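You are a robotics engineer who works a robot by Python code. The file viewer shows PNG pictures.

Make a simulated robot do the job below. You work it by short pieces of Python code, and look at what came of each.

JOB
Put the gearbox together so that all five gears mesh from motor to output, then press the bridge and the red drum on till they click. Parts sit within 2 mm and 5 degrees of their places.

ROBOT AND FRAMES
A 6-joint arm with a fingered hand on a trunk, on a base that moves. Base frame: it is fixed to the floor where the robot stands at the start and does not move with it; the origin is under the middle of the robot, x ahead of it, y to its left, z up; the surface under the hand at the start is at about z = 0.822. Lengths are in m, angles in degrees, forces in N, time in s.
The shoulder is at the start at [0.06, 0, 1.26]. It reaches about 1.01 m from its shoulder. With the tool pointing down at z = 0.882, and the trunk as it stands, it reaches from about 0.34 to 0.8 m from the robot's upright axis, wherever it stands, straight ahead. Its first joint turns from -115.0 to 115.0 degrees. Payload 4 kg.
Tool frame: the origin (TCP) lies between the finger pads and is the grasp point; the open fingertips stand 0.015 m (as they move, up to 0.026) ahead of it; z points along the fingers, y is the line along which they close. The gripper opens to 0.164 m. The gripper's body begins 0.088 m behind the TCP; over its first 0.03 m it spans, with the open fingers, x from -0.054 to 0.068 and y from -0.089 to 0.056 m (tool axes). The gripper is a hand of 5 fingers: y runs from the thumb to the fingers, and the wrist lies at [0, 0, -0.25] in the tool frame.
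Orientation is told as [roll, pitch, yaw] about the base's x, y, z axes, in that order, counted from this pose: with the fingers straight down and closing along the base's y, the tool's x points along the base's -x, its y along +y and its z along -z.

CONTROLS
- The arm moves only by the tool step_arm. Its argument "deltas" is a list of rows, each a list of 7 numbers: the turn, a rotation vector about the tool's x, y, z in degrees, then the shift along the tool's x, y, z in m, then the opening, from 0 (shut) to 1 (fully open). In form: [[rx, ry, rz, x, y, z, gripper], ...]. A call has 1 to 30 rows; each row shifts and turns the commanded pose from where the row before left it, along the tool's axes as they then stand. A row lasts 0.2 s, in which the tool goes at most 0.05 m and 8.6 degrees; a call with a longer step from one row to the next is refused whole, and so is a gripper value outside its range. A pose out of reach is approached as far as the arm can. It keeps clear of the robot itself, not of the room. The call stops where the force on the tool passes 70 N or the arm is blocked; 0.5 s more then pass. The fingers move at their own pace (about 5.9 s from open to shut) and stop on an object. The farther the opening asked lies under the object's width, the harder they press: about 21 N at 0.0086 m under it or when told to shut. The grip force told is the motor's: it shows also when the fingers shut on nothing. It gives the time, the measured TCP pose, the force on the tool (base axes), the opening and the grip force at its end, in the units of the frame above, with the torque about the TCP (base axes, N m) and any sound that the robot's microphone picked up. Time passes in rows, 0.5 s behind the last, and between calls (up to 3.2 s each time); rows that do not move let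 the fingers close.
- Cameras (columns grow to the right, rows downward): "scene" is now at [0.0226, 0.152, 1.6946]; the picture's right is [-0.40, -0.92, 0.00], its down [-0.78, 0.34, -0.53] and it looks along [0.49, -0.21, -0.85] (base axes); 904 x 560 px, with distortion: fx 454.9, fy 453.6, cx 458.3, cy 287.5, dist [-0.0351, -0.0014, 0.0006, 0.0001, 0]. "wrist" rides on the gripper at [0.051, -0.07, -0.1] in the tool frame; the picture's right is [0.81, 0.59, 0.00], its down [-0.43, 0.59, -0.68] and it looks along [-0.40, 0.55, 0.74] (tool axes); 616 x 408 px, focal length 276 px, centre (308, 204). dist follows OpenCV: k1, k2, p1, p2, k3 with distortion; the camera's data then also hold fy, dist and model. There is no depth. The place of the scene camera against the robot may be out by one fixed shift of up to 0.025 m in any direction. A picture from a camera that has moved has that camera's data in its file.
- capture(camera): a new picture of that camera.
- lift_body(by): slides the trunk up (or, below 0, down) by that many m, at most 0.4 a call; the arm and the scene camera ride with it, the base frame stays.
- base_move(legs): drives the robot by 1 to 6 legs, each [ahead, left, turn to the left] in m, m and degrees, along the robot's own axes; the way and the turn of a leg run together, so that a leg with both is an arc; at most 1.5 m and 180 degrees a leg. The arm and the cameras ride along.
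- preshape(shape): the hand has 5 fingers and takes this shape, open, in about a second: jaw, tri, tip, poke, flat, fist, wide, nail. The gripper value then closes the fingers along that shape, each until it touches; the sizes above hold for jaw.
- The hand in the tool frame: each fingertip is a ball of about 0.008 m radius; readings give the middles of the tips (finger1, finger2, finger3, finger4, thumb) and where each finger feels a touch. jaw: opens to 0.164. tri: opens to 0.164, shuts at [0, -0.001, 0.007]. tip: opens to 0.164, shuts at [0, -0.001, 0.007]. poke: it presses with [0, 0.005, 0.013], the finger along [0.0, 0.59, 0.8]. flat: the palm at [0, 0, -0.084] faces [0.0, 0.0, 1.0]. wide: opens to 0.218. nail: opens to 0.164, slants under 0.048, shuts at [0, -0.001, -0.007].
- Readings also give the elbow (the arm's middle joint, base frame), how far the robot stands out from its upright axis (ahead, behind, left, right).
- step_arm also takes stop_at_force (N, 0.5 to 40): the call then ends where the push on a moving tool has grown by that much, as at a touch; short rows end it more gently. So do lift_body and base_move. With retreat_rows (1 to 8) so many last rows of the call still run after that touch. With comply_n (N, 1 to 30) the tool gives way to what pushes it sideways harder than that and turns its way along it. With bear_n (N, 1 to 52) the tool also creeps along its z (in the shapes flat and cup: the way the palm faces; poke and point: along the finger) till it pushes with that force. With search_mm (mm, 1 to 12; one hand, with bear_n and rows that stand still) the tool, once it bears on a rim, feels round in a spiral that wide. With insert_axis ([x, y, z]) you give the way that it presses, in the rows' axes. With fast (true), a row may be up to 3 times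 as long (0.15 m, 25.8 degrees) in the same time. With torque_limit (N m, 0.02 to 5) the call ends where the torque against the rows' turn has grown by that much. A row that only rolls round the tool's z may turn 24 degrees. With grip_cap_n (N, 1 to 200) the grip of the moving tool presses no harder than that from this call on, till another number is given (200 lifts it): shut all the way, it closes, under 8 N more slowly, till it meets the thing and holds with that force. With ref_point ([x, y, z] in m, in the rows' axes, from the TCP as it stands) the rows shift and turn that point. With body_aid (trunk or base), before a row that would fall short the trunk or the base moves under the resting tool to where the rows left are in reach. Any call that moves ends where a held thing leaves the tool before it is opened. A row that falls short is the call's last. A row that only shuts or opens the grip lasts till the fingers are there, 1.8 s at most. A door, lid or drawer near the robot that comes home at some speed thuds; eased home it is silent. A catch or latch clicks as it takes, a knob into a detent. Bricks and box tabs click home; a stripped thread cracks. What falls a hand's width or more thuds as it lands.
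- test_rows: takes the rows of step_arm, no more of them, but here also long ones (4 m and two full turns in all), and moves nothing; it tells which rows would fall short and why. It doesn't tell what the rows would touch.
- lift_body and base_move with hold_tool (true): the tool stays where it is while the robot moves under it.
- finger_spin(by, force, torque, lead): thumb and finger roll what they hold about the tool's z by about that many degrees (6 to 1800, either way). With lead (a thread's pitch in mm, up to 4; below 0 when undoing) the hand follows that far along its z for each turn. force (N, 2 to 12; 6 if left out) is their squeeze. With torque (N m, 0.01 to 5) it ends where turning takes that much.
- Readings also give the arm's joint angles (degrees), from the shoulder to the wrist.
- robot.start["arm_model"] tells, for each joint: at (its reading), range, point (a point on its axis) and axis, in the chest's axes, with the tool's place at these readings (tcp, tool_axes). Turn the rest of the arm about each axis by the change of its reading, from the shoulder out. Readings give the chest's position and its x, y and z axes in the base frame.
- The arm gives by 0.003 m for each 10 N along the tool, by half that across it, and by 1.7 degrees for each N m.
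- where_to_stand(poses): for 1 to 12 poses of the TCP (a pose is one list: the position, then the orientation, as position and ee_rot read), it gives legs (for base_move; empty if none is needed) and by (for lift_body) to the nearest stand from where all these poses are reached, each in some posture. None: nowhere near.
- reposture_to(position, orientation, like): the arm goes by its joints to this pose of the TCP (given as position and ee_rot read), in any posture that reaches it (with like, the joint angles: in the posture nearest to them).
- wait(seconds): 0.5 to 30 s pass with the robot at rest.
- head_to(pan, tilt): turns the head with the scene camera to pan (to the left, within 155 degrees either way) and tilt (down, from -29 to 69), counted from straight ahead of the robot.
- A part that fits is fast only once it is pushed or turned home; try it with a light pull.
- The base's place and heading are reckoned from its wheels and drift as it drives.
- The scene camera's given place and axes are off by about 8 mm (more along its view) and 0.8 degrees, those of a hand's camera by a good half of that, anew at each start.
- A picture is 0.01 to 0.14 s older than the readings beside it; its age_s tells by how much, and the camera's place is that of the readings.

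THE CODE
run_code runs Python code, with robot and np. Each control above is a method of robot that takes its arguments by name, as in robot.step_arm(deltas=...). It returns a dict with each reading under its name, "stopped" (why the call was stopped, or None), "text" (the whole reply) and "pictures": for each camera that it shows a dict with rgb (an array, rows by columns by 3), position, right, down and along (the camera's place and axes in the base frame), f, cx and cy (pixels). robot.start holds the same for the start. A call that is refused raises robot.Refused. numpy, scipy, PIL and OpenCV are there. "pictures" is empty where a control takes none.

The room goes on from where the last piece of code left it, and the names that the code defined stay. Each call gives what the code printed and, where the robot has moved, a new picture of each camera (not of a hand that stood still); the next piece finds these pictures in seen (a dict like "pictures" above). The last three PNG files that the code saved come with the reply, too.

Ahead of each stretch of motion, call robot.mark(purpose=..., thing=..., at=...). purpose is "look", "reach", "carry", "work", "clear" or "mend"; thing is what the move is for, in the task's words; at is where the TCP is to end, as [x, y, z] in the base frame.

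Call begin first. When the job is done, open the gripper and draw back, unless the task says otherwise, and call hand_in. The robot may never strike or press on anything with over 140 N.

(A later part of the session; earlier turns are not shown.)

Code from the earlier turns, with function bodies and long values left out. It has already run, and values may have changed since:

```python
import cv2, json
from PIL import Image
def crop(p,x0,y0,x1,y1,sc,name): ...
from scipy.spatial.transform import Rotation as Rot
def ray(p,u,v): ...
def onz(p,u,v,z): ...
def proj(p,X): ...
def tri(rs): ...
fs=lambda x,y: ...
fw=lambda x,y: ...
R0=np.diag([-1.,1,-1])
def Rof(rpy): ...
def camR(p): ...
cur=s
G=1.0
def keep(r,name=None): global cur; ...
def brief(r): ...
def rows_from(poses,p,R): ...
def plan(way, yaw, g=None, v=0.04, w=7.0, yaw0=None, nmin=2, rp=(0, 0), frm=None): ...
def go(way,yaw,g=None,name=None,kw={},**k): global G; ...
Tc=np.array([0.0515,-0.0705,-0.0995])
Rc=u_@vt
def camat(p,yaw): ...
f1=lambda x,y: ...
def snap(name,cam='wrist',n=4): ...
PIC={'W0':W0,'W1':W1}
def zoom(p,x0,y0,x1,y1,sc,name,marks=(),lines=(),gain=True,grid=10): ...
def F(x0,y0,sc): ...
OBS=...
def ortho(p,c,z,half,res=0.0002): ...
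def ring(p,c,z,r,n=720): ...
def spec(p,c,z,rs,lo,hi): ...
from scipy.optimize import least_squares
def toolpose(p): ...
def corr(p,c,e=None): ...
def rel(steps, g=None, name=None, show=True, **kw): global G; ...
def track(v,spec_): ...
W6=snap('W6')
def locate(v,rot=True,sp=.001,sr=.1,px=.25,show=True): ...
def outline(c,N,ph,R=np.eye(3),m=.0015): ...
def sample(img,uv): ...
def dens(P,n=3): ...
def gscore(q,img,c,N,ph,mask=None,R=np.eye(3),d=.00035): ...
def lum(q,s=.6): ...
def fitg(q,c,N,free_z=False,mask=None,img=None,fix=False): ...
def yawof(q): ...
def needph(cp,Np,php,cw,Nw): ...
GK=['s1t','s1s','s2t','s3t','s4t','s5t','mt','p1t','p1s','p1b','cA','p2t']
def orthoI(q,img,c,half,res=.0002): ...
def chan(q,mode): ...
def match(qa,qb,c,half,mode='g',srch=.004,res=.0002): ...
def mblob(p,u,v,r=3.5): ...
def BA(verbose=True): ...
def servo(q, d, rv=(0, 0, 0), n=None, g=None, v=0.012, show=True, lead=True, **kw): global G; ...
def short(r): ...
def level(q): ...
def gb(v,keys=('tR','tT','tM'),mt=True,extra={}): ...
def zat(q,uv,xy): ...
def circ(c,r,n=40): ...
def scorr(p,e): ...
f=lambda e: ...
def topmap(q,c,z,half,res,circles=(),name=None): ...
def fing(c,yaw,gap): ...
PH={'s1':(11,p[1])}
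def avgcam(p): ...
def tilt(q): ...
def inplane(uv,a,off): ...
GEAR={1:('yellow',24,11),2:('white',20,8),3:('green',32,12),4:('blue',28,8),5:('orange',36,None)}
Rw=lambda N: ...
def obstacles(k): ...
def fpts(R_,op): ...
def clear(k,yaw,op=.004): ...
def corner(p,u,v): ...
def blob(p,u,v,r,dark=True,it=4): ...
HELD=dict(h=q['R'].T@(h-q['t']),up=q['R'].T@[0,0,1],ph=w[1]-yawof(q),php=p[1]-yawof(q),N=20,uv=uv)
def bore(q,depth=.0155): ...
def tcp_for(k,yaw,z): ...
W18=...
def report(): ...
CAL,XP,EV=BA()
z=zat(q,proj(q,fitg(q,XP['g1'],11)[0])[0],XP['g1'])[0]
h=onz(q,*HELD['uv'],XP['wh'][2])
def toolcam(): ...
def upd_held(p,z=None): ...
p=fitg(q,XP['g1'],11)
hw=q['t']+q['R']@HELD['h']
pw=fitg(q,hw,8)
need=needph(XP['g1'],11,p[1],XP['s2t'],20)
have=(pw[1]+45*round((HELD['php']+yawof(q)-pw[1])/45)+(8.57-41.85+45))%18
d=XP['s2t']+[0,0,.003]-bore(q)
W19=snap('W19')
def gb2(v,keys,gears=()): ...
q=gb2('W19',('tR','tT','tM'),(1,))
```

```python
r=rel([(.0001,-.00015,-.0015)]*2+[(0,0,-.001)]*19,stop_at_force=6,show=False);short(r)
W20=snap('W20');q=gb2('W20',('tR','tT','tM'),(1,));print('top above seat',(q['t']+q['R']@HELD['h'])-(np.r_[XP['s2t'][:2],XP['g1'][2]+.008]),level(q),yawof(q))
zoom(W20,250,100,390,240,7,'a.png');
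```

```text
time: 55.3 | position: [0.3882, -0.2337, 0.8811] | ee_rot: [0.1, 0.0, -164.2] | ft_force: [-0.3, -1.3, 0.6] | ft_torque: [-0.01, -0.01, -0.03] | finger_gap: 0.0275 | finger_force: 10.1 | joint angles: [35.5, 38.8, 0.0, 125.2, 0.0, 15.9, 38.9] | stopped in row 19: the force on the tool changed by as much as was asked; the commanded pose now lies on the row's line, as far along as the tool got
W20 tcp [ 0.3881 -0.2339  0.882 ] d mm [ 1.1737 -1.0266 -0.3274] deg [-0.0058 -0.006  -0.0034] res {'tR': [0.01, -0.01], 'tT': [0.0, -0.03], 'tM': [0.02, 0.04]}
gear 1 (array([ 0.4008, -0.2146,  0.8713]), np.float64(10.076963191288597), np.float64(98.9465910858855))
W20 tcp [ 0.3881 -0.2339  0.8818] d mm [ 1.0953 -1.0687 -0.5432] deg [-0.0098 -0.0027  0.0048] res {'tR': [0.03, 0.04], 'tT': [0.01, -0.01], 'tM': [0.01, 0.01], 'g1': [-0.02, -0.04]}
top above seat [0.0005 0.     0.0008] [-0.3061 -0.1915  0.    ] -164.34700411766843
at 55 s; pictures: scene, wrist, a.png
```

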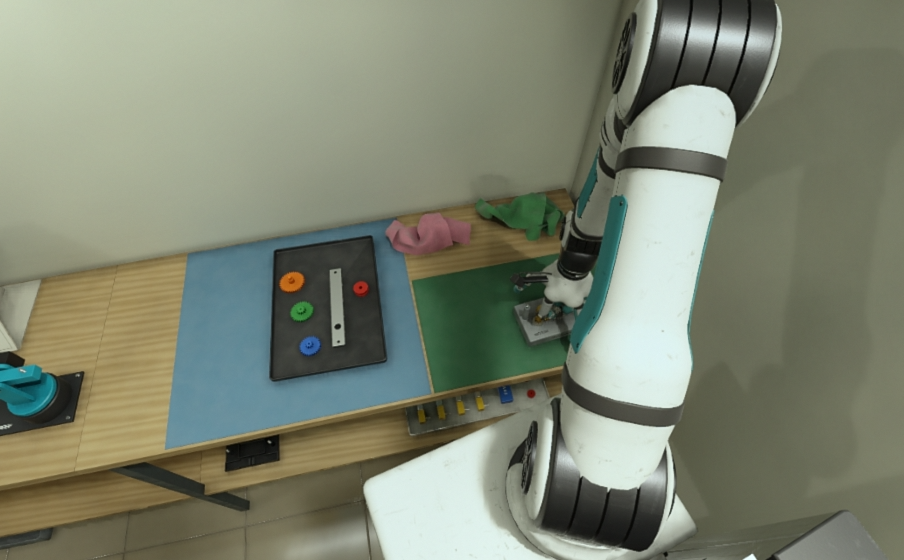

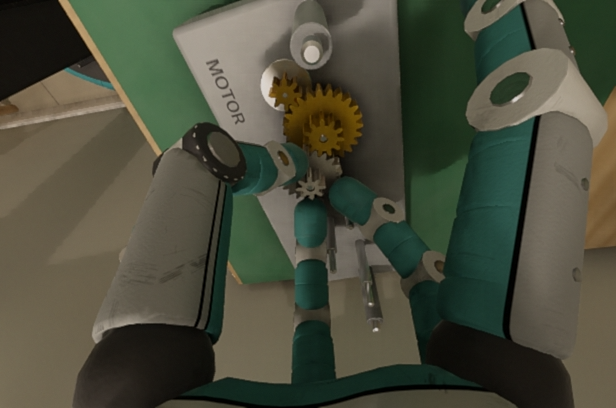

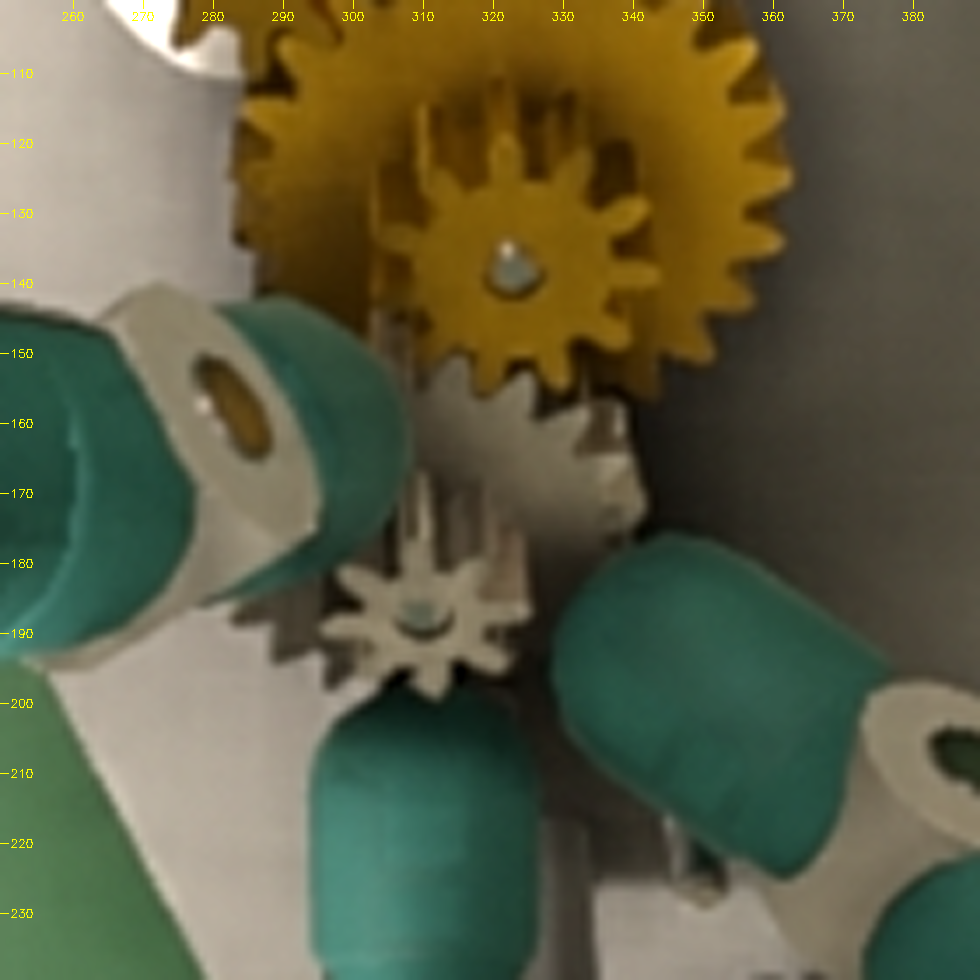

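```python
def plan_g(way,yaw,g0,g1,zsw,hold_yaw_z=None,**k):
    # path as plan(), but yaw and opening change only once the tool is above zsw
    frm=cur;p0=np.array(frm['position']);e0=np.array(frm['ee_rot'],float)
    yaw0=k.pop('yaw0',None)
    if yaw0 is not None:e0[2]=yaw0+((e0[2]-yaw0+180)%360-180)
    rows=plan(way,frm['ee_rot'][2],rp=e0[:2],**k);R=Rof(e0)
    P=p0+np.cumsum(np.array(rows)[:,3:6]@R.T,0);n=len(P)
    i0=int(np.argmax(P[:,2]>zsw));i1=n-1 if hold_yaw_z is None else n-1-int(np.argmax(P[::-1,2]>hold_yaw_z))
    a=np.clip((np.arange(n)-i0)/max(1,i1-i0),0,1);a=.5*a+.5*(3*a*a-2*a**3)
    e1=np.array([0,0,yaw],float)
    return rows_from([(P[i],Rof(e0+(e1-e0)*a[i]),g1 if i>i0 else g0) for i in range(n)],p0,R)
def fly(way,yaw,g1=None,zsw=.92,**k):
    global G
    g1=G if g1 is None else g1
    rows=plan_g(way,yaw,G,g1,zsw,**k);G=g1
    r=keep(robot.step_arm(deltas=rows));short(r);return r
robot.mark(purpose='clear',thing='white gear',at=[0.388,-0.234,0.94])
r=rel([(0,0,.0005)]+[(0,0,0)]*2,g=0.040/0.164,show=False);short(r)
W21=snap('W21');q=gb2('W21',('tR','tT','tM'),(1,));XP['g2']=np.r_[XP['s2t'][:2],XP['g1'][2]+.008]
p=fitg(q,XP['g2'],8);PH['s2']=(8,p[1]);print(p,zat(q,proj(q,p[0])[0],XP['g2']))
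zoom(W21,255,105,375,215,8,'a.png');
if cur['finger_gap']>0.037 and cur['finger_force']<2:
    robot.mark(purpose='reach',thing='green gear',at=[0.6304,0.2642,0.843])
    x,y,_=cur['position']
    fly([[x,y,0.935],[x+.004,y+.008,0.97],[0.62,0.24,0.95],[0.6304,0.2642,0.875]],-88,0.063/0.164,v=0.03)
    W22=snap('W22');zoom(W22,255,95,395,235,7,'b.png');
```

```text
time: 56.6 | position: [0.3883, -0.2335, 0.881] | ee_rot: [0.1, 0.0, -164.2] | ft_force: [-0.4, 0.7, 0.4] | mean force: [-0.01, 0.13, -0.46] | ft_torque: [0.03, -0.02, -0.02] | finger_gap: 0.0398 | finger_force: 0.0 | joint angles: [35.5, 38.8, 0.0, 125.2, 0.1, 15.9, 38.8]
W21 tcp [ 0.3883 -0.2337  0.882 ] d mm [ 1.2877 -1.0714 -0.2476] deg [-0.0065 -0.0059 -0.0052] res {'tR': [0.01, 0.01], 'tT': [-0.0, -0.03], 'tM': [0.03, 0.02]}
gear 1 (array([ 0.4008, -0.2147,  0.8713]), np.float64(10.157169672037952), np.float64(136.55198810999235))
W21 tcp [ 0.3881 -0.2338  0.8817] d mm [ 1.1702 -1.1349 -0.5822] deg [-0.0126  0.0008  0.0097] res {'tR': [0.04, 0.09], 'tT': [0.01, -0.0], 'tM': [0.01, -0.01], 'g1': [-0.03, -0.07]}
(array([ 0.3872, -0.2332,  0.8793]), np.float64(30.827497200175564), np.float64(96.05891413329456)) (np.float64(0.8790617057706442), array([-0.0367,  0.0131]))
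time: 62.6 | position: [0.63, 0.2618, 0.8783] | ee_rot: [0.1, -0.2, -88.1] | ft_force: [0.0, 0.3, 0.4] | ft_torque: [-0.02, 0.02, -0.02] | finger_gap: 0.063 | finger_force: 0.1 | joint angles: [-24.6, 59.9, 0.0, 77.9, 0.0, 42.0, 22.9]
at 63 s; pictures: scene, wrist, a.png, b.png
```

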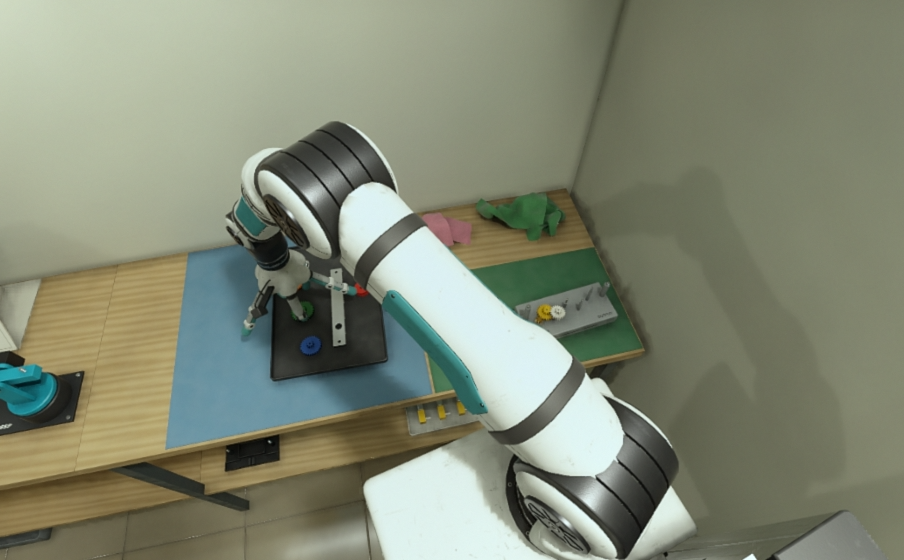

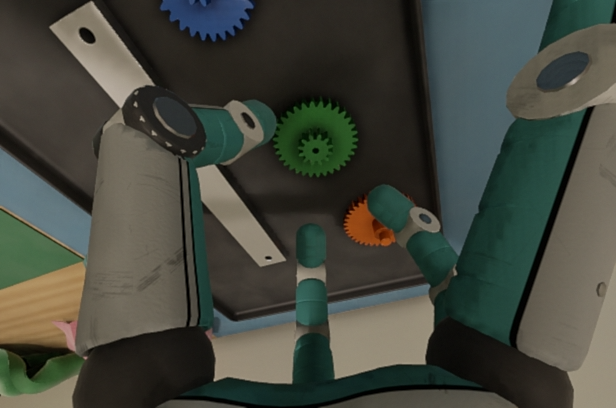

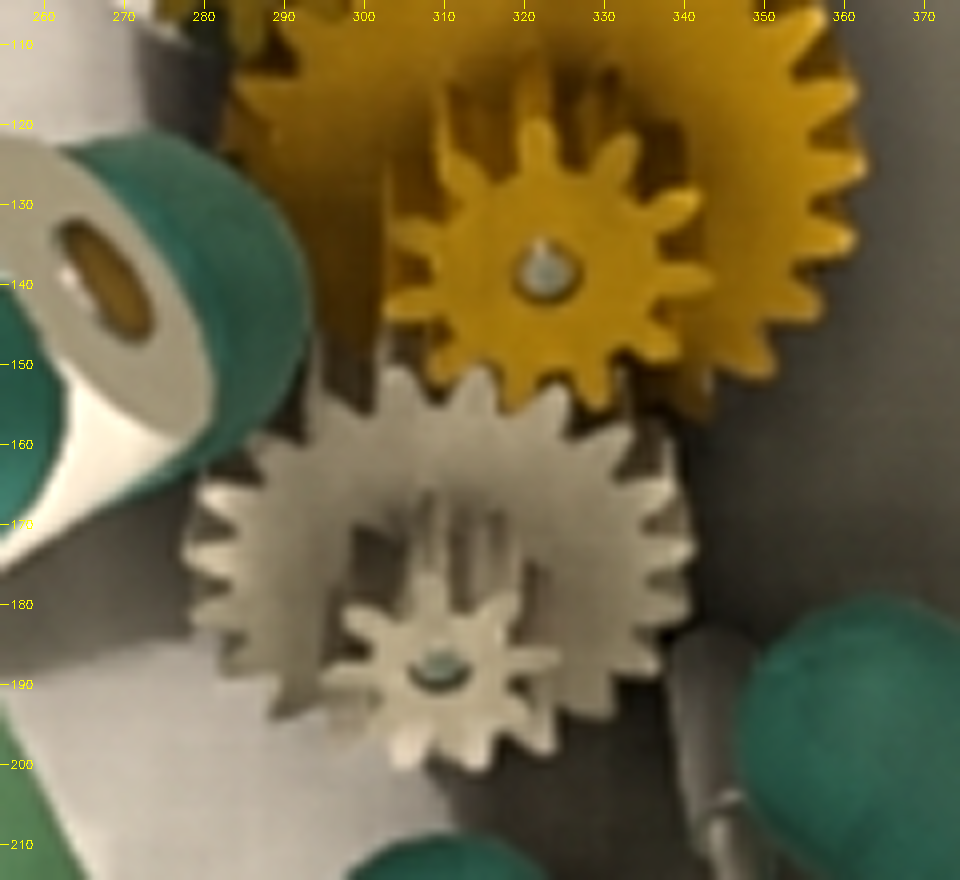

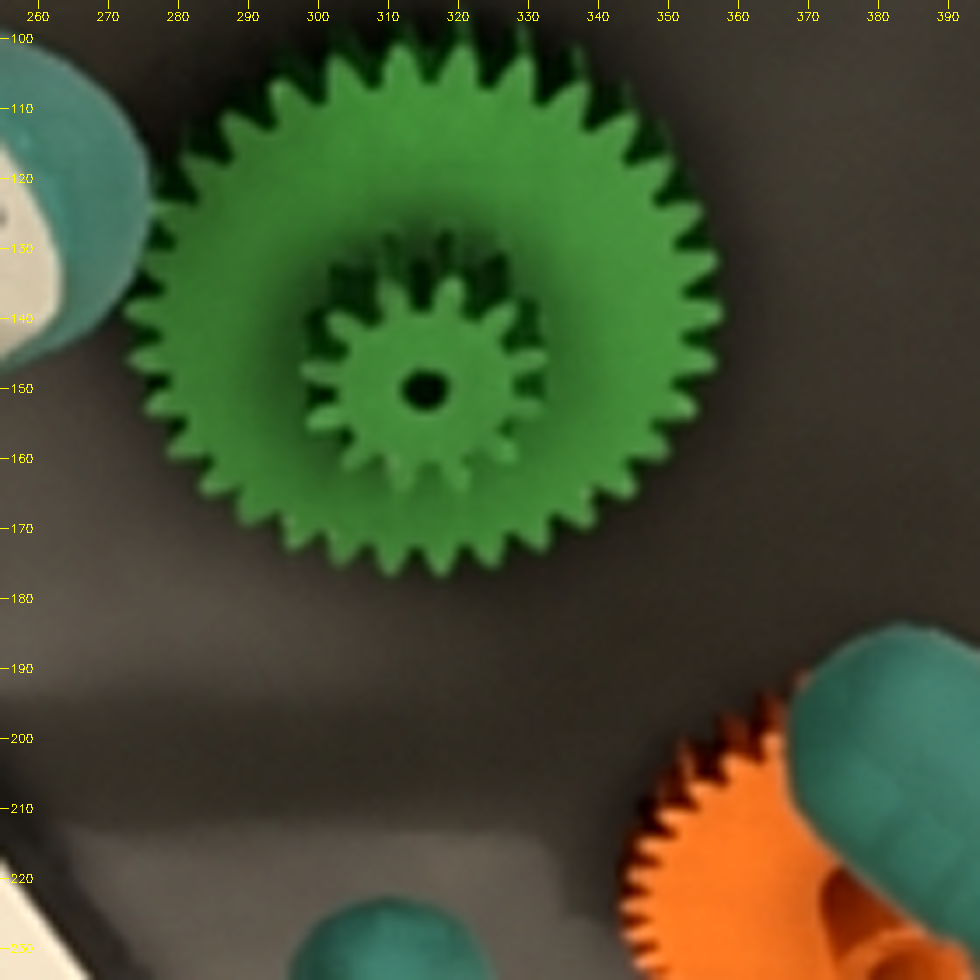

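```python
ZH=.842
def down_to(q,h,dyaw=0):
    d=h-q['t'];d[2]=.8455-q['t'][2]
    servo(q,d,tilt(q)*.7+[0,0,dyaw])
    r=rel([(0,0,-.0008)]*10,stop_at_force=2,show=False);short(r)
q=avgcam(W22);uv=blob(W22,315.3,150.3,5.5);h=onz(q,*uv,ZH);print(h,q['t'],fitg(q,h,12),fitg(q,h-[0,0,.009],32))
down_to(q,h)
W23=snap('W23');q=avgcam(W23);uv=blob(W23,*proj(q,h)[0],7);h=onz(q,*uv,ZH);print(uv,h-q['t'],q['t'])
w=fitg(q,h-[0,0,.009],32);p=fitg(q,h,12);print(w,p,yawof(q))
ph=needph(XP['g2'],8,PH['s2'][1],XP['s3t'],32);print(ph,[round(ph-(w[1]-yawof(q))+11.25*i,1) for i in range(-2,2)])
```

```text
[0.6316 0.2637 0.842 ] [0.6305 0.2614 0.8779] (array([0.6315, 0.2638, 0.842 ]), np.float64(13.863279071643346), np.float64(127.99616668657366)) (array([0.6318, 0.2636, 0.833 ]), np.float64(4.381838032308068), np.float64(387.8852457162928))
time: 63.9 | position: [0.6319, 0.2654, 0.8448] | ee_rot: [0.0, -0.2, -88.1] | ft_force: [0.1, -0.2, 0.0] | ft_torque: [-0.04, -0.01, 0.0] | finger_gap: 0.063 | finger_force: 0.1 | joint angles: [-24.8, 64.3, 0.0, 75.0, -0.1, 40.6, 23.1]
time: 65.7 | position: [0.6324, 0.2665, 0.8414] | ee_rot: [0.0, -0.2, -88.1] | ft_force: [0.9, -1.2, 1.2] | ft_torque: [-0.03, 0.03, -0.02] | finger_gap: 0.0634 | finger_force: 0.1 | joint angles: [-24.8, 64.8, 0.0, 74.5, 0.0, 40.5, 23.1] | stopped in row 6: the force on the tool changed by as much as was asked; the commanded pose now lies on the row's line, as far along as the tool got
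(309.24550299800137, 190.54630246502333) [-0.0011 -0.0007 -0.    ] [0.6329 0.2662 0.842 ]
(array([0.6321, 0.2652, 0.833 ]), np.float64(4.306544961562041), np.float64(476.15957391600443)) (array([0.6318, 0.2655, 0.842 ]), np.float64(13.91211841100485), np.float64(150.38218203047305)) -88.20413708733089
5.844283668184531 [np.float64(-109.2), np.float64(-97.9), np.float64(-86.7), np.float64(-75.4)]
at 66 s; pictures: scene, wrist
```

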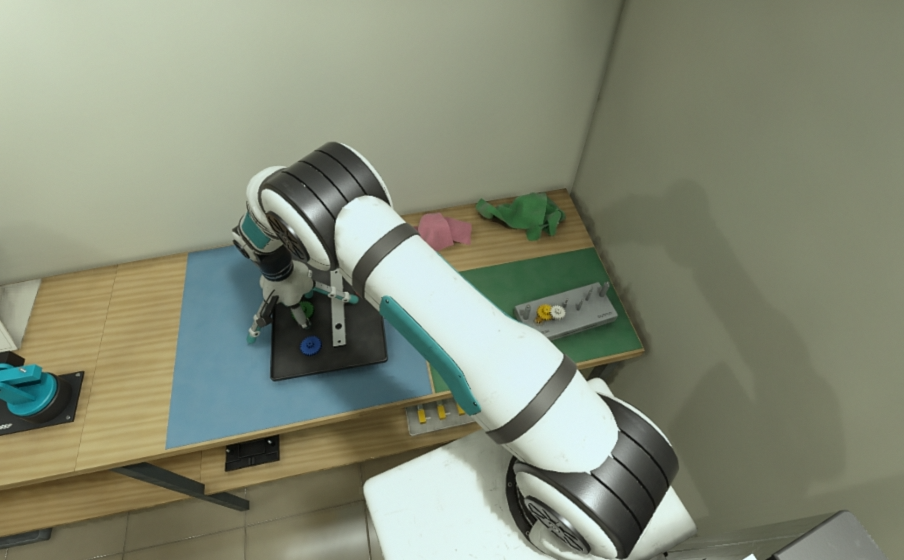

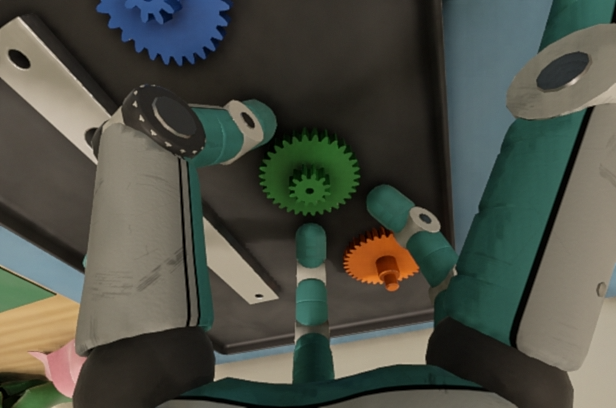

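```python
def grab(k,pre,name,thing,Tz):
    global HELD
    N,Np=GEAR[k][1:]
    r=rel([(0,0,0)]*3,g=(2*Rw(N)-.011)/0.164,grip_cap_n=10,show=False);short(r)
    A=snap(name+'a',n=2)
    robot.mark(purpose='carry',thing=thing,at=[*map(float,XP[f's{k}t'][:2]),Tz])
    r=rel([(0,0,.004),(0,0,.008),(0,0,.01)],show=False);short(r)
    B=snap(name+'b',n=2);return A,B
A,B=grab(3,W23,'G','green gear',.889)
q0_=avgcam(W23);XP['ta']=onz(q0_,*blob(W23,20,59,16),.834);XP['tb']=onz(q0_,*blob(W23,259,296,7),.834)
q=avgcam(A);OBS['Ga']=dict(ta=blob(A,*proj(q,XP['ta'])[0],16),tb=blob(A,*proj(q,XP['tb'])[0],7));q=locate('Ga');print('rise',q['t']-q0_['t']);OBS.pop('Ga');XP.pop('ta');XP.pop('tb')
uv=blob(A,311,188,6);h=onz(q,*uv,ZH);w2=fitg(q,h-[0,0,.009],32,fix=True);p2=fitg(q,h,12);print(uv,w2,p2,q['R'].T@(h-q['t']))
HELD=dict(h=q['R'].T@(h-q['t']),up=q['R'].T@[0,0,1],ph=w2[1]-yawof(q),php=p2[1]-yawof(q),N=32,uv=uv);upd_held(B)
print([round(ph-HELD['ph']+11.25*i,1) for i in range(-2,2)])
Image.fromarray(np.hstack([zoom(A,250,115,380,230,6,None,lines=[proj(q,outline(w2[0],32,w2[1])),proj(q,outline(p2[0],12,p2[1]))]),zoom(B,250,115,380,230,6,None)])).save('a.png')
zoom(W23,335,215,430,300,9,'b.png');
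```

```text
time: 67.2 | position: [0.6349, 0.2653, 0.8446] | ee_rot: [0.2, -0.1, -88.1] | ft_force: [-0.6, -0.5, 5.8] | mean force: [-0.35, -0.22, 3.2] | ft_torque: [-0.02, -0.02, -0.03] | finger_gap: 0.0447 | finger_force: 9.3 | joint angles: [-24.8, 64.5, 0.0, 74.7, 0.0, 40.6, 23.0]
time: 68.3 | position: [0.6324, 0.2654, 0.8634] | ee_rot: [0.1, -0.2, -88.1] | ft_force: [-0.2, 0.4, 0.8] | ft_torque: [0.01, -0.01, -0.02] | finger_gap: 0.0452 | finger_force: 9.9 | joint angles: [-24.8, 62.0, 0.0, 76.1, 0.0, 41.7, 23.0]
Ga tcp [0.6326 0.2644 0.8424] d mm [ 0.1594  0.6729 -1.926 ] deg [0.0468 0.1675 0.1842] res {'ta': [-0.07, 0.07], 'tb': [0.19, -0.25]}
rise [-0.0003 -0.0018  0.0004]
(308.8182165361848, 188.10597670421996) (array([0.6304, 0.2641, 0.833 ]), np.float64(5.98555315959697), np.float64(184.1644246905588)) (array([0.6304, 0.2642, 0.842 ]), np.float64(15.878778100041739), np.float64(162.2888111184085)) [-0.0002 -0.0022  0.0004]
held (309.5835613852977, 187.98820420873832) [ 0.0002 -0.0021  0.0004]
[np.float64(-110.7), np.float64(-99.4), np.float64(-88.2), np.float64(-76.9)]
at 68 s; pictures: scene, wrist, a.png, b.png
```

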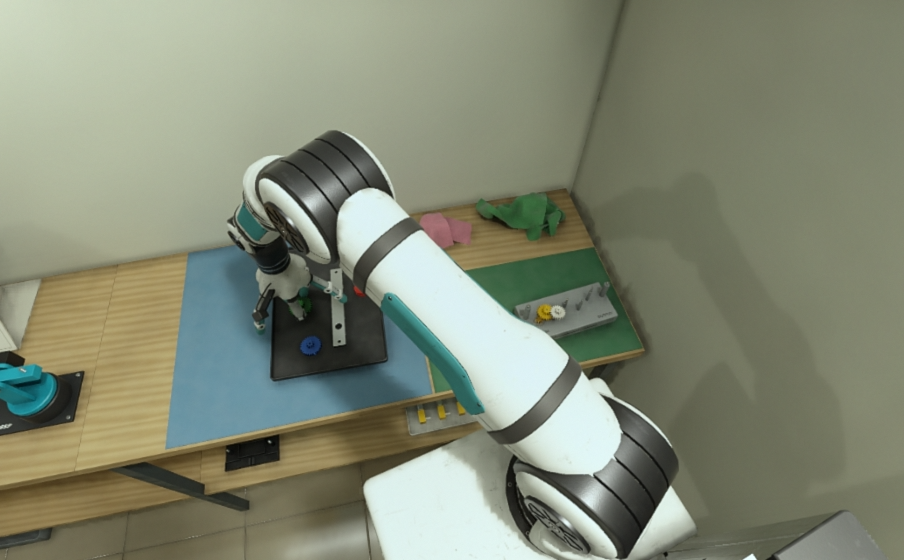

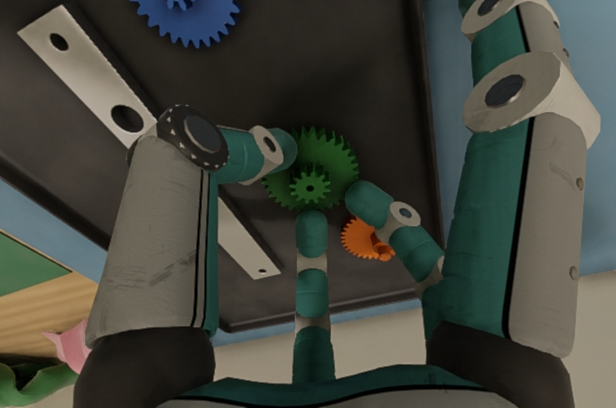

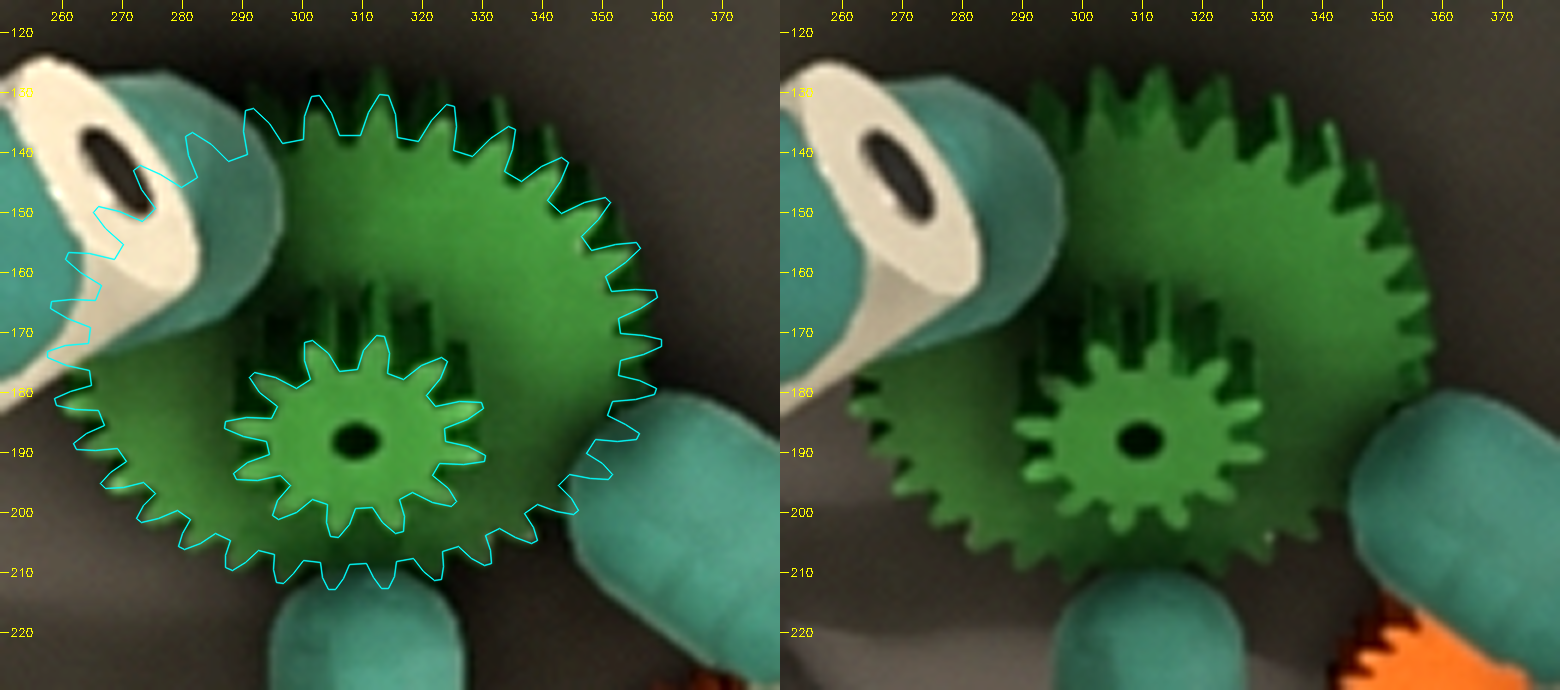

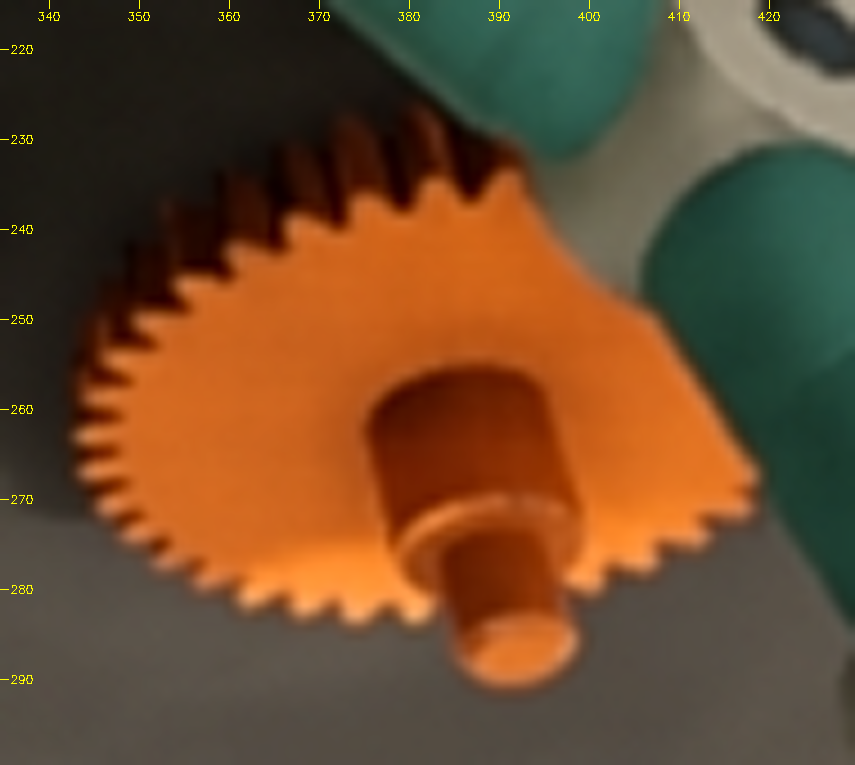

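```python
def relpose(P0,P1,feats):
    qa=avgcam(P0);qb=avgcam(P1);X=[];U=[]
    for uv,z,hf in feats:
        x=onz(qa,*uv,z);u,sc=match(qa,qb,x,hf)
        if sc>.85:X.append(x);U.append(u)
    X=np.array(X);U=np.array(U)
    f=lambda e:np.r_[((proj(corr(P0,CAL,e),X)-U)/.1).ravel(),e[3:]/np.radians(.2)]
    so=least_squares(f,np.zeros(6),x_scale=.001,loss='soft_l1');q=corr(P0,CAL,so.x);q['rgb']=P1['rgb']
    print('n',len(X),'shift',q['t']-qa['t'],np.degrees(so.x[3:]),(so.fun[:-3]*.1).round(2));return q
q=relpose(W23,A,[((20,59),.834,.005),((259,296),.834,.008),((165,58),.833,.006),((215,25),.833,.006),((115,25),.833,.006),((352,272),.833,.008),((391,286),.857,.005),((222,352),.832,.008)])
h=onz(q,*blob(A,311,188,6),ZH);print(q['R'].T@(h-q['t']))
def colmask(p,col):
    a=p['rgb'].astype(np.float32)+2;r_,g_,b_=a[...,0],a[...,1],a[...,2]
    fing_=((b_>.72*g_)&(g_>1.25*r_)&(g_>30)&(b_<1.05*g_))
    m=1-cv2.dilate(fing_.astype(np.uint8),np.ones((7,7)));return m.astype(np.float32)
def wheelfit(p,N,z0=.011,uv=None):
    # fit in a level frame hung on the tool
    q=dict(p);C=R0@camR(toolcam());q.update(position=R0@toolcam()['position'],right=C[:,0],down=C[:,1],along=C[:,2])
    h=onz(q,*blob(p,*(uv or (311,188)),6),-.002);m=colmask(p,None)
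    cv2.fillPoly(m,[np.array([(240,110),(292,125),(307,160),(298,180),(250,195)])],0)
    c,ph,sc=fitg(q,h-[0,0,.009],N,True,mask=m);c,ph,sc=fitg(q,c,N,True,mask=m);return R0@c,ph,sc
for v,N in(('W5',24),('W7',24),('W15',20),('W17',20),('W23',32),('Ga',32),('Gb',32)):print(v,wheelfit(PIC[v],N))
```

```text
n 8 shift [ 0.0006 -0.0004  0.0028] [ 0.0019 -0.0926  0.0015] [-0.04 -0.29 -0.04  0.03  0.04  0.13 -0.09 -0.02  0.09  0.02 -0.17  0.14  0.08 -0.08  0.32 -0.02]
[-0.0013 -0.0006  0.0028]
W5 (array([ 0.0024, -0.0028,  0.0068]), np.float64(8.766178885055252), np.float64(393.5121326601055))
W7 (array([ 0.0012, -0.0021,  0.0083]), np.float64(10.502757386304557), np.float64(193.634290324408))
W15 (array([ 0.0021, -0.0026,  0.0056]), np.float64(4.709002120042281), np.float64(502.0052298653828))
W17 (array([ 0.0007, -0.0022,  0.0082]), np.float64(9.085933399488589), np.float64(136.5985058920421))
W23 (array([-0.0003, -0.0017,  0.0076]), np.float64(2.5177094306033276), np.float64(359.5349663803909))
Ga (array([-0.0009, -0.0011,  0.0105]), np.float64(4.460951652549353), np.float64(191.25971266792436))
Gb (array([-0.0008, -0.0009,  0.0107]), np.float64(4.825942242154226), np.float64(141.617489734998))
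at 68 s; pictures: none, as the robot has not moved
```

```python
upd_held(B,.0029);HELD['up']=q['R'].T@[0,0,1]
T=tcp_for(3,-99.6,.93);x,y,_=cur['position']
fly([[x-.004,y-.01,0.96],[T[0]+.004,T[1]+.01,0.96],T],-99.6,zsw=.88,v=0.03)
W24=snap('W24');upd_held(W24)
q=gb2('W24',('tR','tT','tO','tU'),(1,2));print(XP['s3t']-bore(q),level(q),yawof(q))
def phase_err(q,k,dwp):
    N,Np=GEAR[k][1:];hw=q['t']+q['R']@HELD['h']
    need=needph(XP[f'g{k-1}'],*PH[f's{k-1}'],XP[f's{k}t'],N);per=360/N
    pw=fitg(q,hw,Np);pp=360/Np;dp=(pw[1]-HELD['php']-yawof(q)+pp/2)%pp-pp/2
    e=(need-HELD['ph']-yawof(q)+per/2)%per-per/2;print('phase err',e,'pinion turned in hand',dp);return e-dp/2
phase_err(q,3,0)
zoom(W24,220,20,440,230,5,'a.png',marks=proj(q,np.array([XP[k] for k in GK+['tR','tM','s3s'] if k in XP])));
```

```text
held (309.5835613852977, 187.98820420873832) [-0.001  -0.0004  0.0029]
time: 74.1 | position: [0.3995, -0.2589, 0.9281] | ee_rot: [-0.4, 0.1, -99.6] | ft_force: [0.0, -1.1, -0.5] | ft_torque: [-0.03, -0.02, -0.01] | finger_gap: 0.0452 | finger_force: 10.1 | joint angles: [37.4, 33.6, 0.0, 122.4, 0.0, 24.3, -27.8]
held (309.3513547104151, 187.96116082525478) [-0.0011 -0.0005  0.0029]
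no tR 0.15
no tT 0.05
no tO 0.22
no tU 0.27
Traceback (most recent call last):
  File "code21", line 32, in gb
    return locate(v)
  File "code17", line 5, in locate
    so=least_squares(f,np.zeros(6),x_scale=.001,loss='soft_l1',f_scale=1.5);q=corr(PIC[v],CAL,so.x)
  File "code17", line 4, in f
    def f(e): return np.r_[((proj(corr(PIC[v],CAL,e),np.array([XP[k] for k in kk]))-np.array([OBS[v][k] for k in kk]))/px).ravel(),e[:3]/sp,e[3:]/np.radians(sr)]
                             ~~~~^^^^^^^^^^^^^^^^^^^^^^^^^^^^^^^^^^^^^^^^^^^^^^^^^^
  File "code2", line 14, in proj
    X=np.atleast_2d(X)-np.array(p['position'])
      ~~~~~~~~~~~~~~~~^~~~~~~~~~~~~~~~~~~~~~~~
ValueError: operands could not be broadcast together with shapes (1,0) (3,)
at 74 s; pictures: scene, wrist
```

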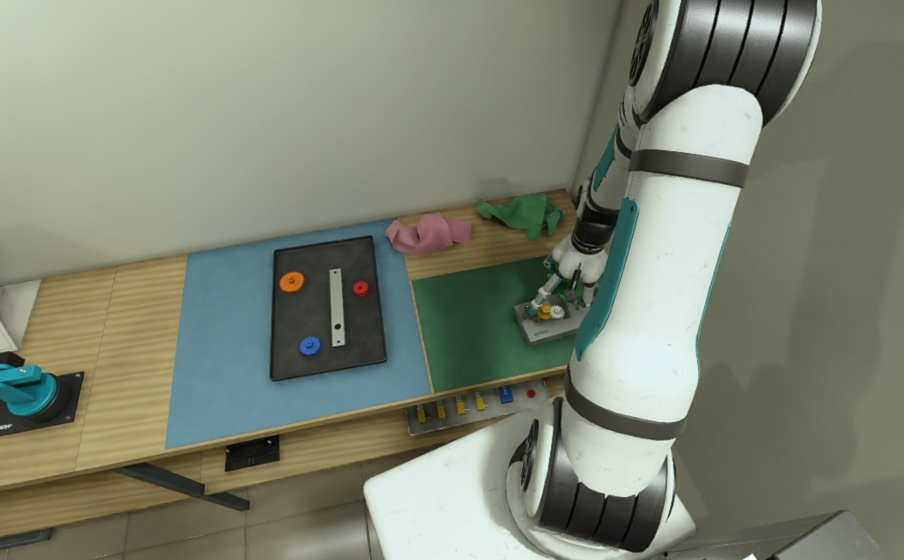

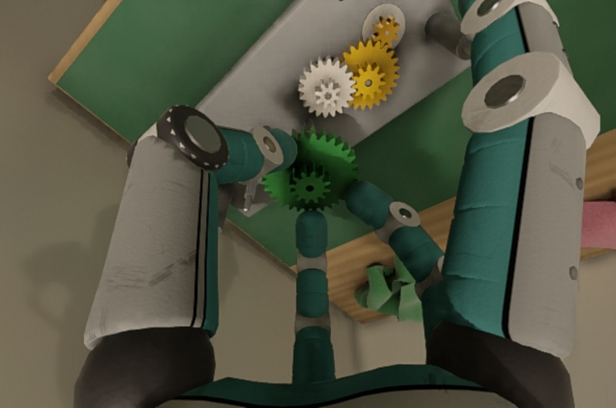

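```python
def phase_err(q,k,dwp=0):
    N,Np=GEAR[k][1:];hw=q['t']+q['R']@HELD['h']
    need=needph(XP[f'g{k-1}'],*PH[f's{k-1}'],XP[f's{k}t'],N);per=360/N;dp=0
    if Np:
        pw=fitg(q,hw,Np);pp=360/Np;dp=(pw[1]-HELD['php']-yawof(q)+pp/2)%pp-pp/2
    e=(need-HELD['ph']-yawof(q)+per/2)%per-per/2;print('phase err',e,'pinion turned in hand',dp);return e-dp/2
def bestg(q,c,N,rng=.002):
    img=lum(q);best=max(((max(gscore(q,img,c+[a,b,0],N,p) for p in np.linspace(0,360/N,8,endpoint=False)),a,b) for a in np.arange(-rng,rng+1e-6,.0005) for b in np.arange(-rng,rng+1e-6,.0005)))
    return fitg(q,c+[best[1],best[2],0],N)
def gb3(v,gears,mt=True,text=(),extra={},rng=.003):
    P=PIC[v];q=avgcam(P);OBS[v]=dict(extra)
    for i,k in enumerate(gears):
        p=bestg(q,XP[f'g{k}'],GEAR[k][2],rng if i==0 else .001);OBS[v][f'g{k}']=tuple(proj(q,p[0])[0]);PH[f's{k}']=(GEAR[k][2],p[1]);print('gear',k,round(p[1],1),round(p[2]))
        q=locate(v,show=False)
    if mt:OBS[v]['mt']=mblob(P,*proj(q,XP['mt'])[0],4.5)
    for k in text:
        ref='W2' if k in('tO','tU') else 'W8';uv,sc=match(corr(PIC[ref],CAL,EV[ref]),q,XP[k],.005)
        if sc>.85 and 10<uv[1]<398:OBS[v][k]=uv
    return locate(v)
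q=gb3('W24',(1,2));print(XP['s3t']-bore(q),level(q),yawof(q));phase_err(q,3)
zoom(W24,220,10,460,230,5,'a.png',marks=proj(q,np.array([XP[k] for k in GK+['s3s','g1','g2','p2s'] if k in XP])));
```

```text
gear 1 10.3 193
gear 2 31.1 181
W24 tcp [ 0.3997 -0.2592  0.9281] d mm [0.8331 1.7584 0.4386] deg [ 0.025  -0.0112 -0.0196] res {'g1': [0.01, -0.19], 'g2': [-0.11, 0.06], 'mt': [0.14, 0.1]}
[ 0.0006 -0.0003 -0.024 ] [-0.2459 -0.6052  0.    ] -99.61853706849104
phase err 0.1387200645505544 pinion turned in hand 0.39300823281935493
at 74 s; pictures: a.png
```

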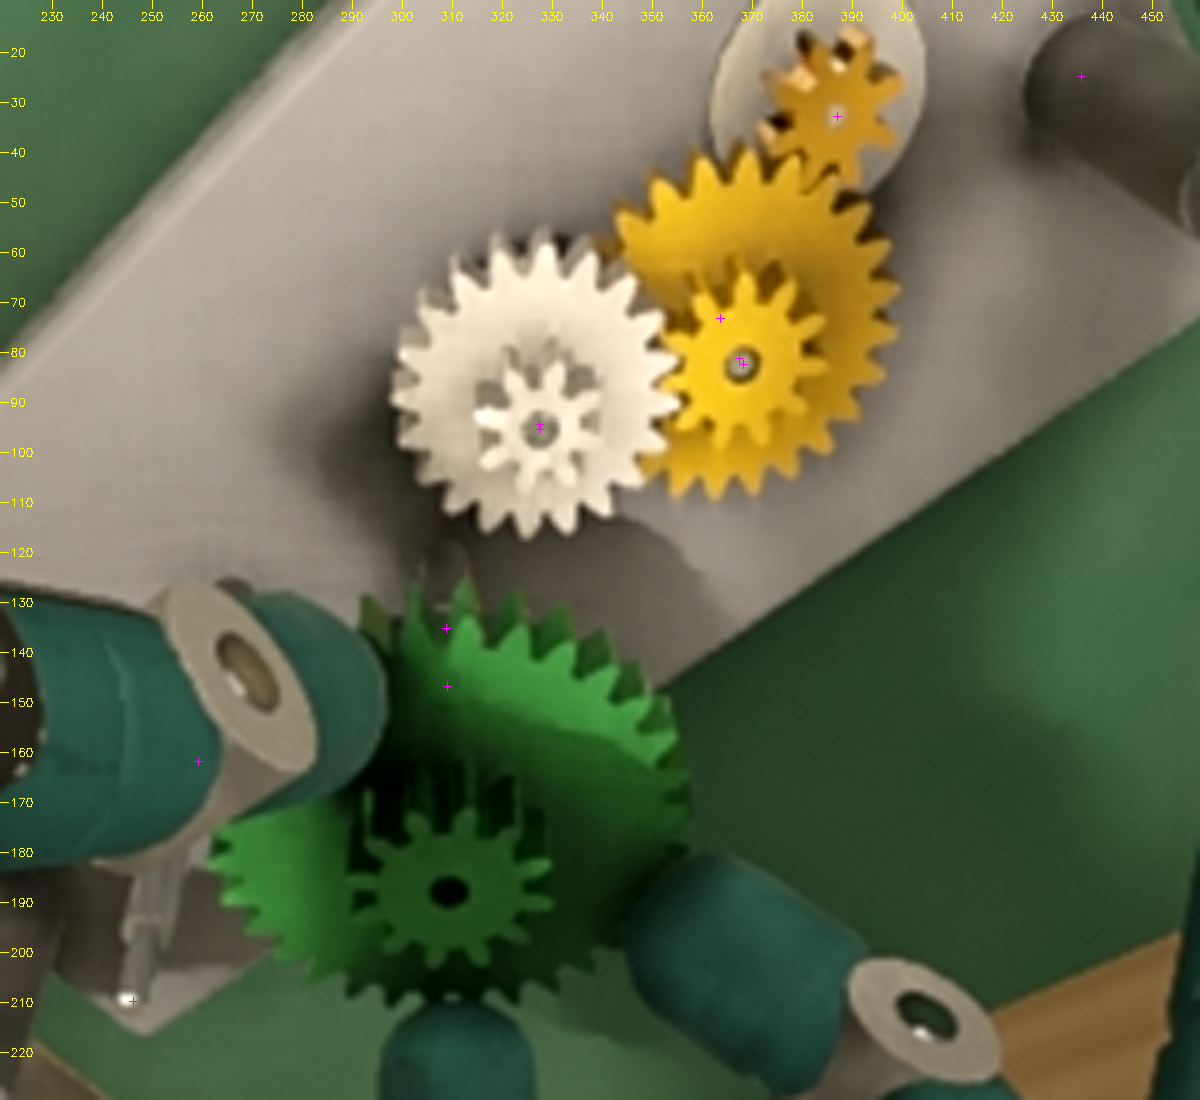

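```python
servo(q,XP['s3t']+[0,0,.003]-bore(q),level(q)*.7,v=.008)
W25=snap('W25');upd_held(W25)
q=gb3('W25',(1,2),text=('tR',));print(XP['s3t']-bore(q),level(q),yawof(q));phase_err(q,3)
zoom(W25,220,30,460,260,5,'a.png',marks=proj(q,np.array([XP[k] for k in GK+['g1','g2','p2s'] if k in XP])));
```

```text
time: 75.2 | position: [0.4002, -0.2587, 0.9068] | ee_rot: [0.2, -0.1, -99.6] | ft_force: [0.2, -0.7, -0.4] | ft_torque: [0.0, 0.04, 0.01] | finger_gap: 0.0452 | finger_force: 9.2 | joint angles: [37.4, 36.7, 0.0, 121.8, 0.2, 21.4, -28.0]
held (309.3552433517311, 187.9781736076267) [-0.0011 -0.0005  0.0029]
gear 1 9.8 173
gear 2 30.6 215
W25 tcp [ 0.4003 -0.2593  0.9068] d mm [0.2078 0.0986 0.2702] deg [-0.0019  0.008   0.0202] res {'g1': [0.04, -0.13], 'g2': [0.0, 0.14], 'mt': [-0.04, -0.01]}
[-0.0002 -0.0002 -0.0027] [-0.1365 -0.1735  0.    ] -99.64615209894814
phase err 0.2937952076066068 pinion turned in hand 0.32020068890417974
at 75 s; pictures: scene, wrist, a.png
```

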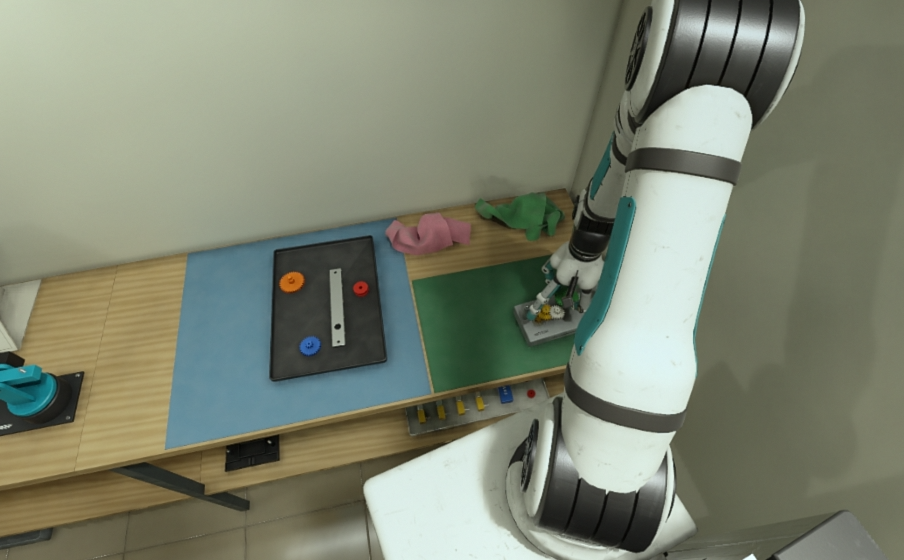

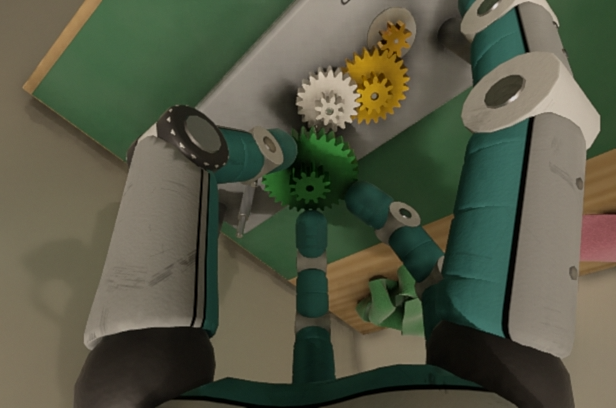

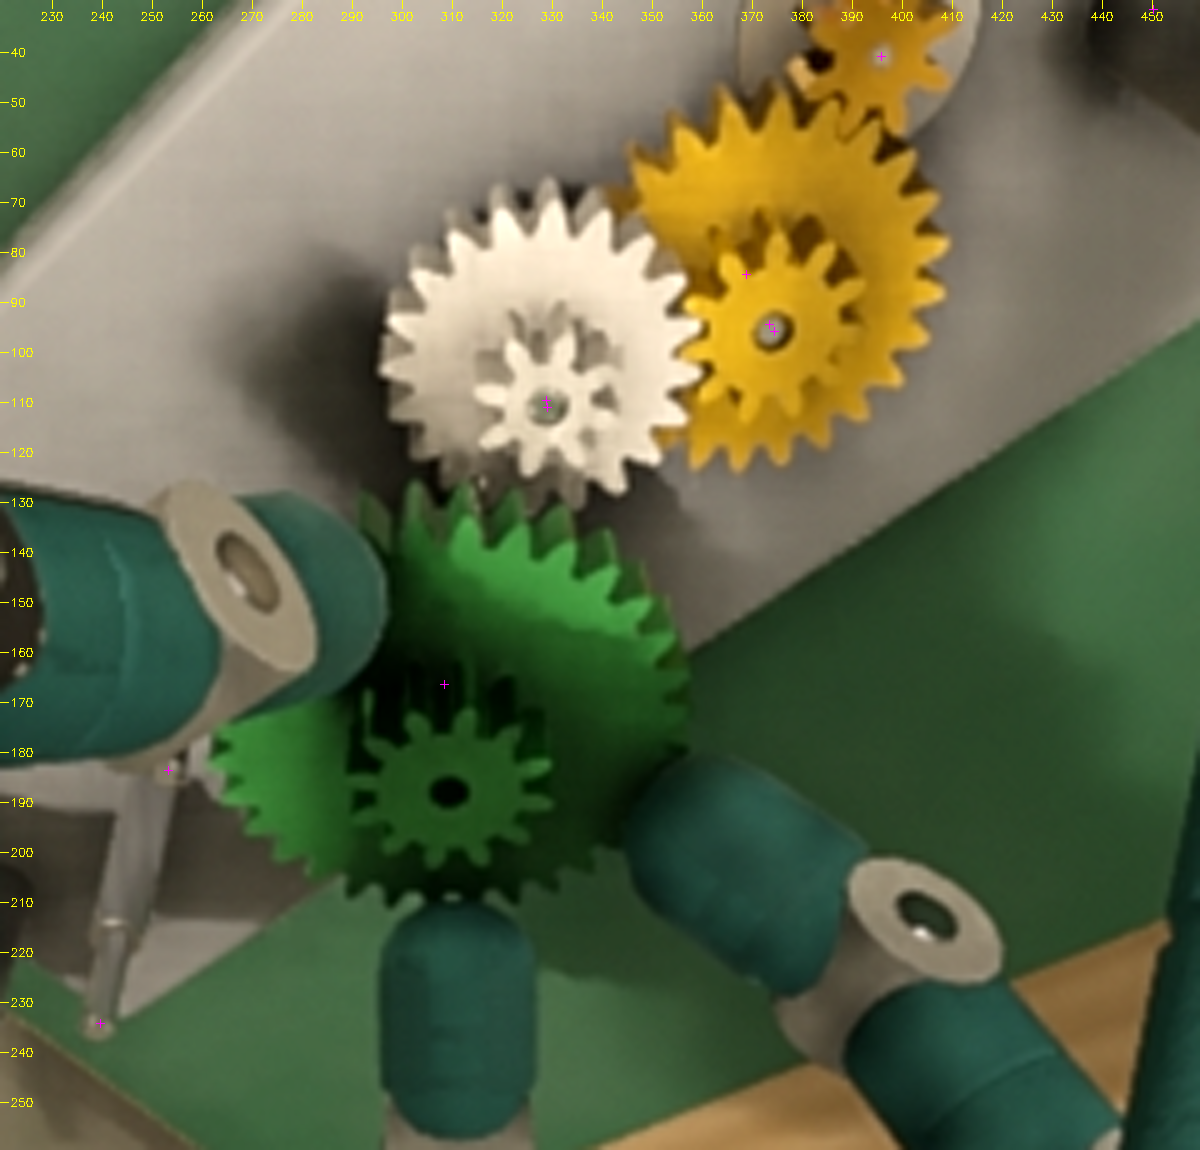

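```python
r=rel([(-.00015,-.0001,-.001)]*2+[(0,0,-.001)]*18,stop_at_force=6,show=False);short(r)
W26=snap('W26');q=gb3('W26',(1,2),text=('tR',));XP['g3']=np.r_[XP['s3t'][:2],XP['g1'][2]+.016]
print('top above seat',(q['t']+q['R']@HELD['h'])-XP['g3'],level(q),yawof(q));p=fitg(q,XP['g3'],12);print(p,zat(q,proj(q,p[0])[0],XP['g3']))
zoom(W26,240,95,390,240,7,'a.png');
```

```text
time: 80.0 | position: [0.4004, -0.2595, 0.8909] | ee_rot: [0.1, -0.1, -99.6] | ft_force: [-1.5, -0.7, 0.5] | ft_torque: [-0.01, -0.01, 0.01] | finger_gap: 0.0457 | finger_force: 9.8 | joint angles: [37.4, 39.3, 0.0, 121.0, 0.2, 19.6, -28.0] | stopped in row 20: the force on the tool changed by as much as was asked; the commanded pose now lies on the row's line, as far along as the tool got
gear 1 10.1 197
gear 2 30.9 301
W26 tcp [ 0.4002 -0.2595  0.8908] d mm [-0.6     0.1521  0.3173] deg [ 0.0174 -0.0006 -0.0157] res {'g1': [-0.13, -0.08], 'g2': [-0.05, 0.03], 'mt': [0.17, 0.04]}
top above seat [0.0001 0.     0.0005] [-0.0504 -0.1247  0.    ] -99.58508321736296
(array([ 0.3997, -0.2607,  0.8873]), np.float64(4.188435633967988), np.float64(115.1370445642214)) (np.float64(0.8877240999330639), array([0.0495, 0.0497]))
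at 80 s; pictures: scene, wrist, a.png
```

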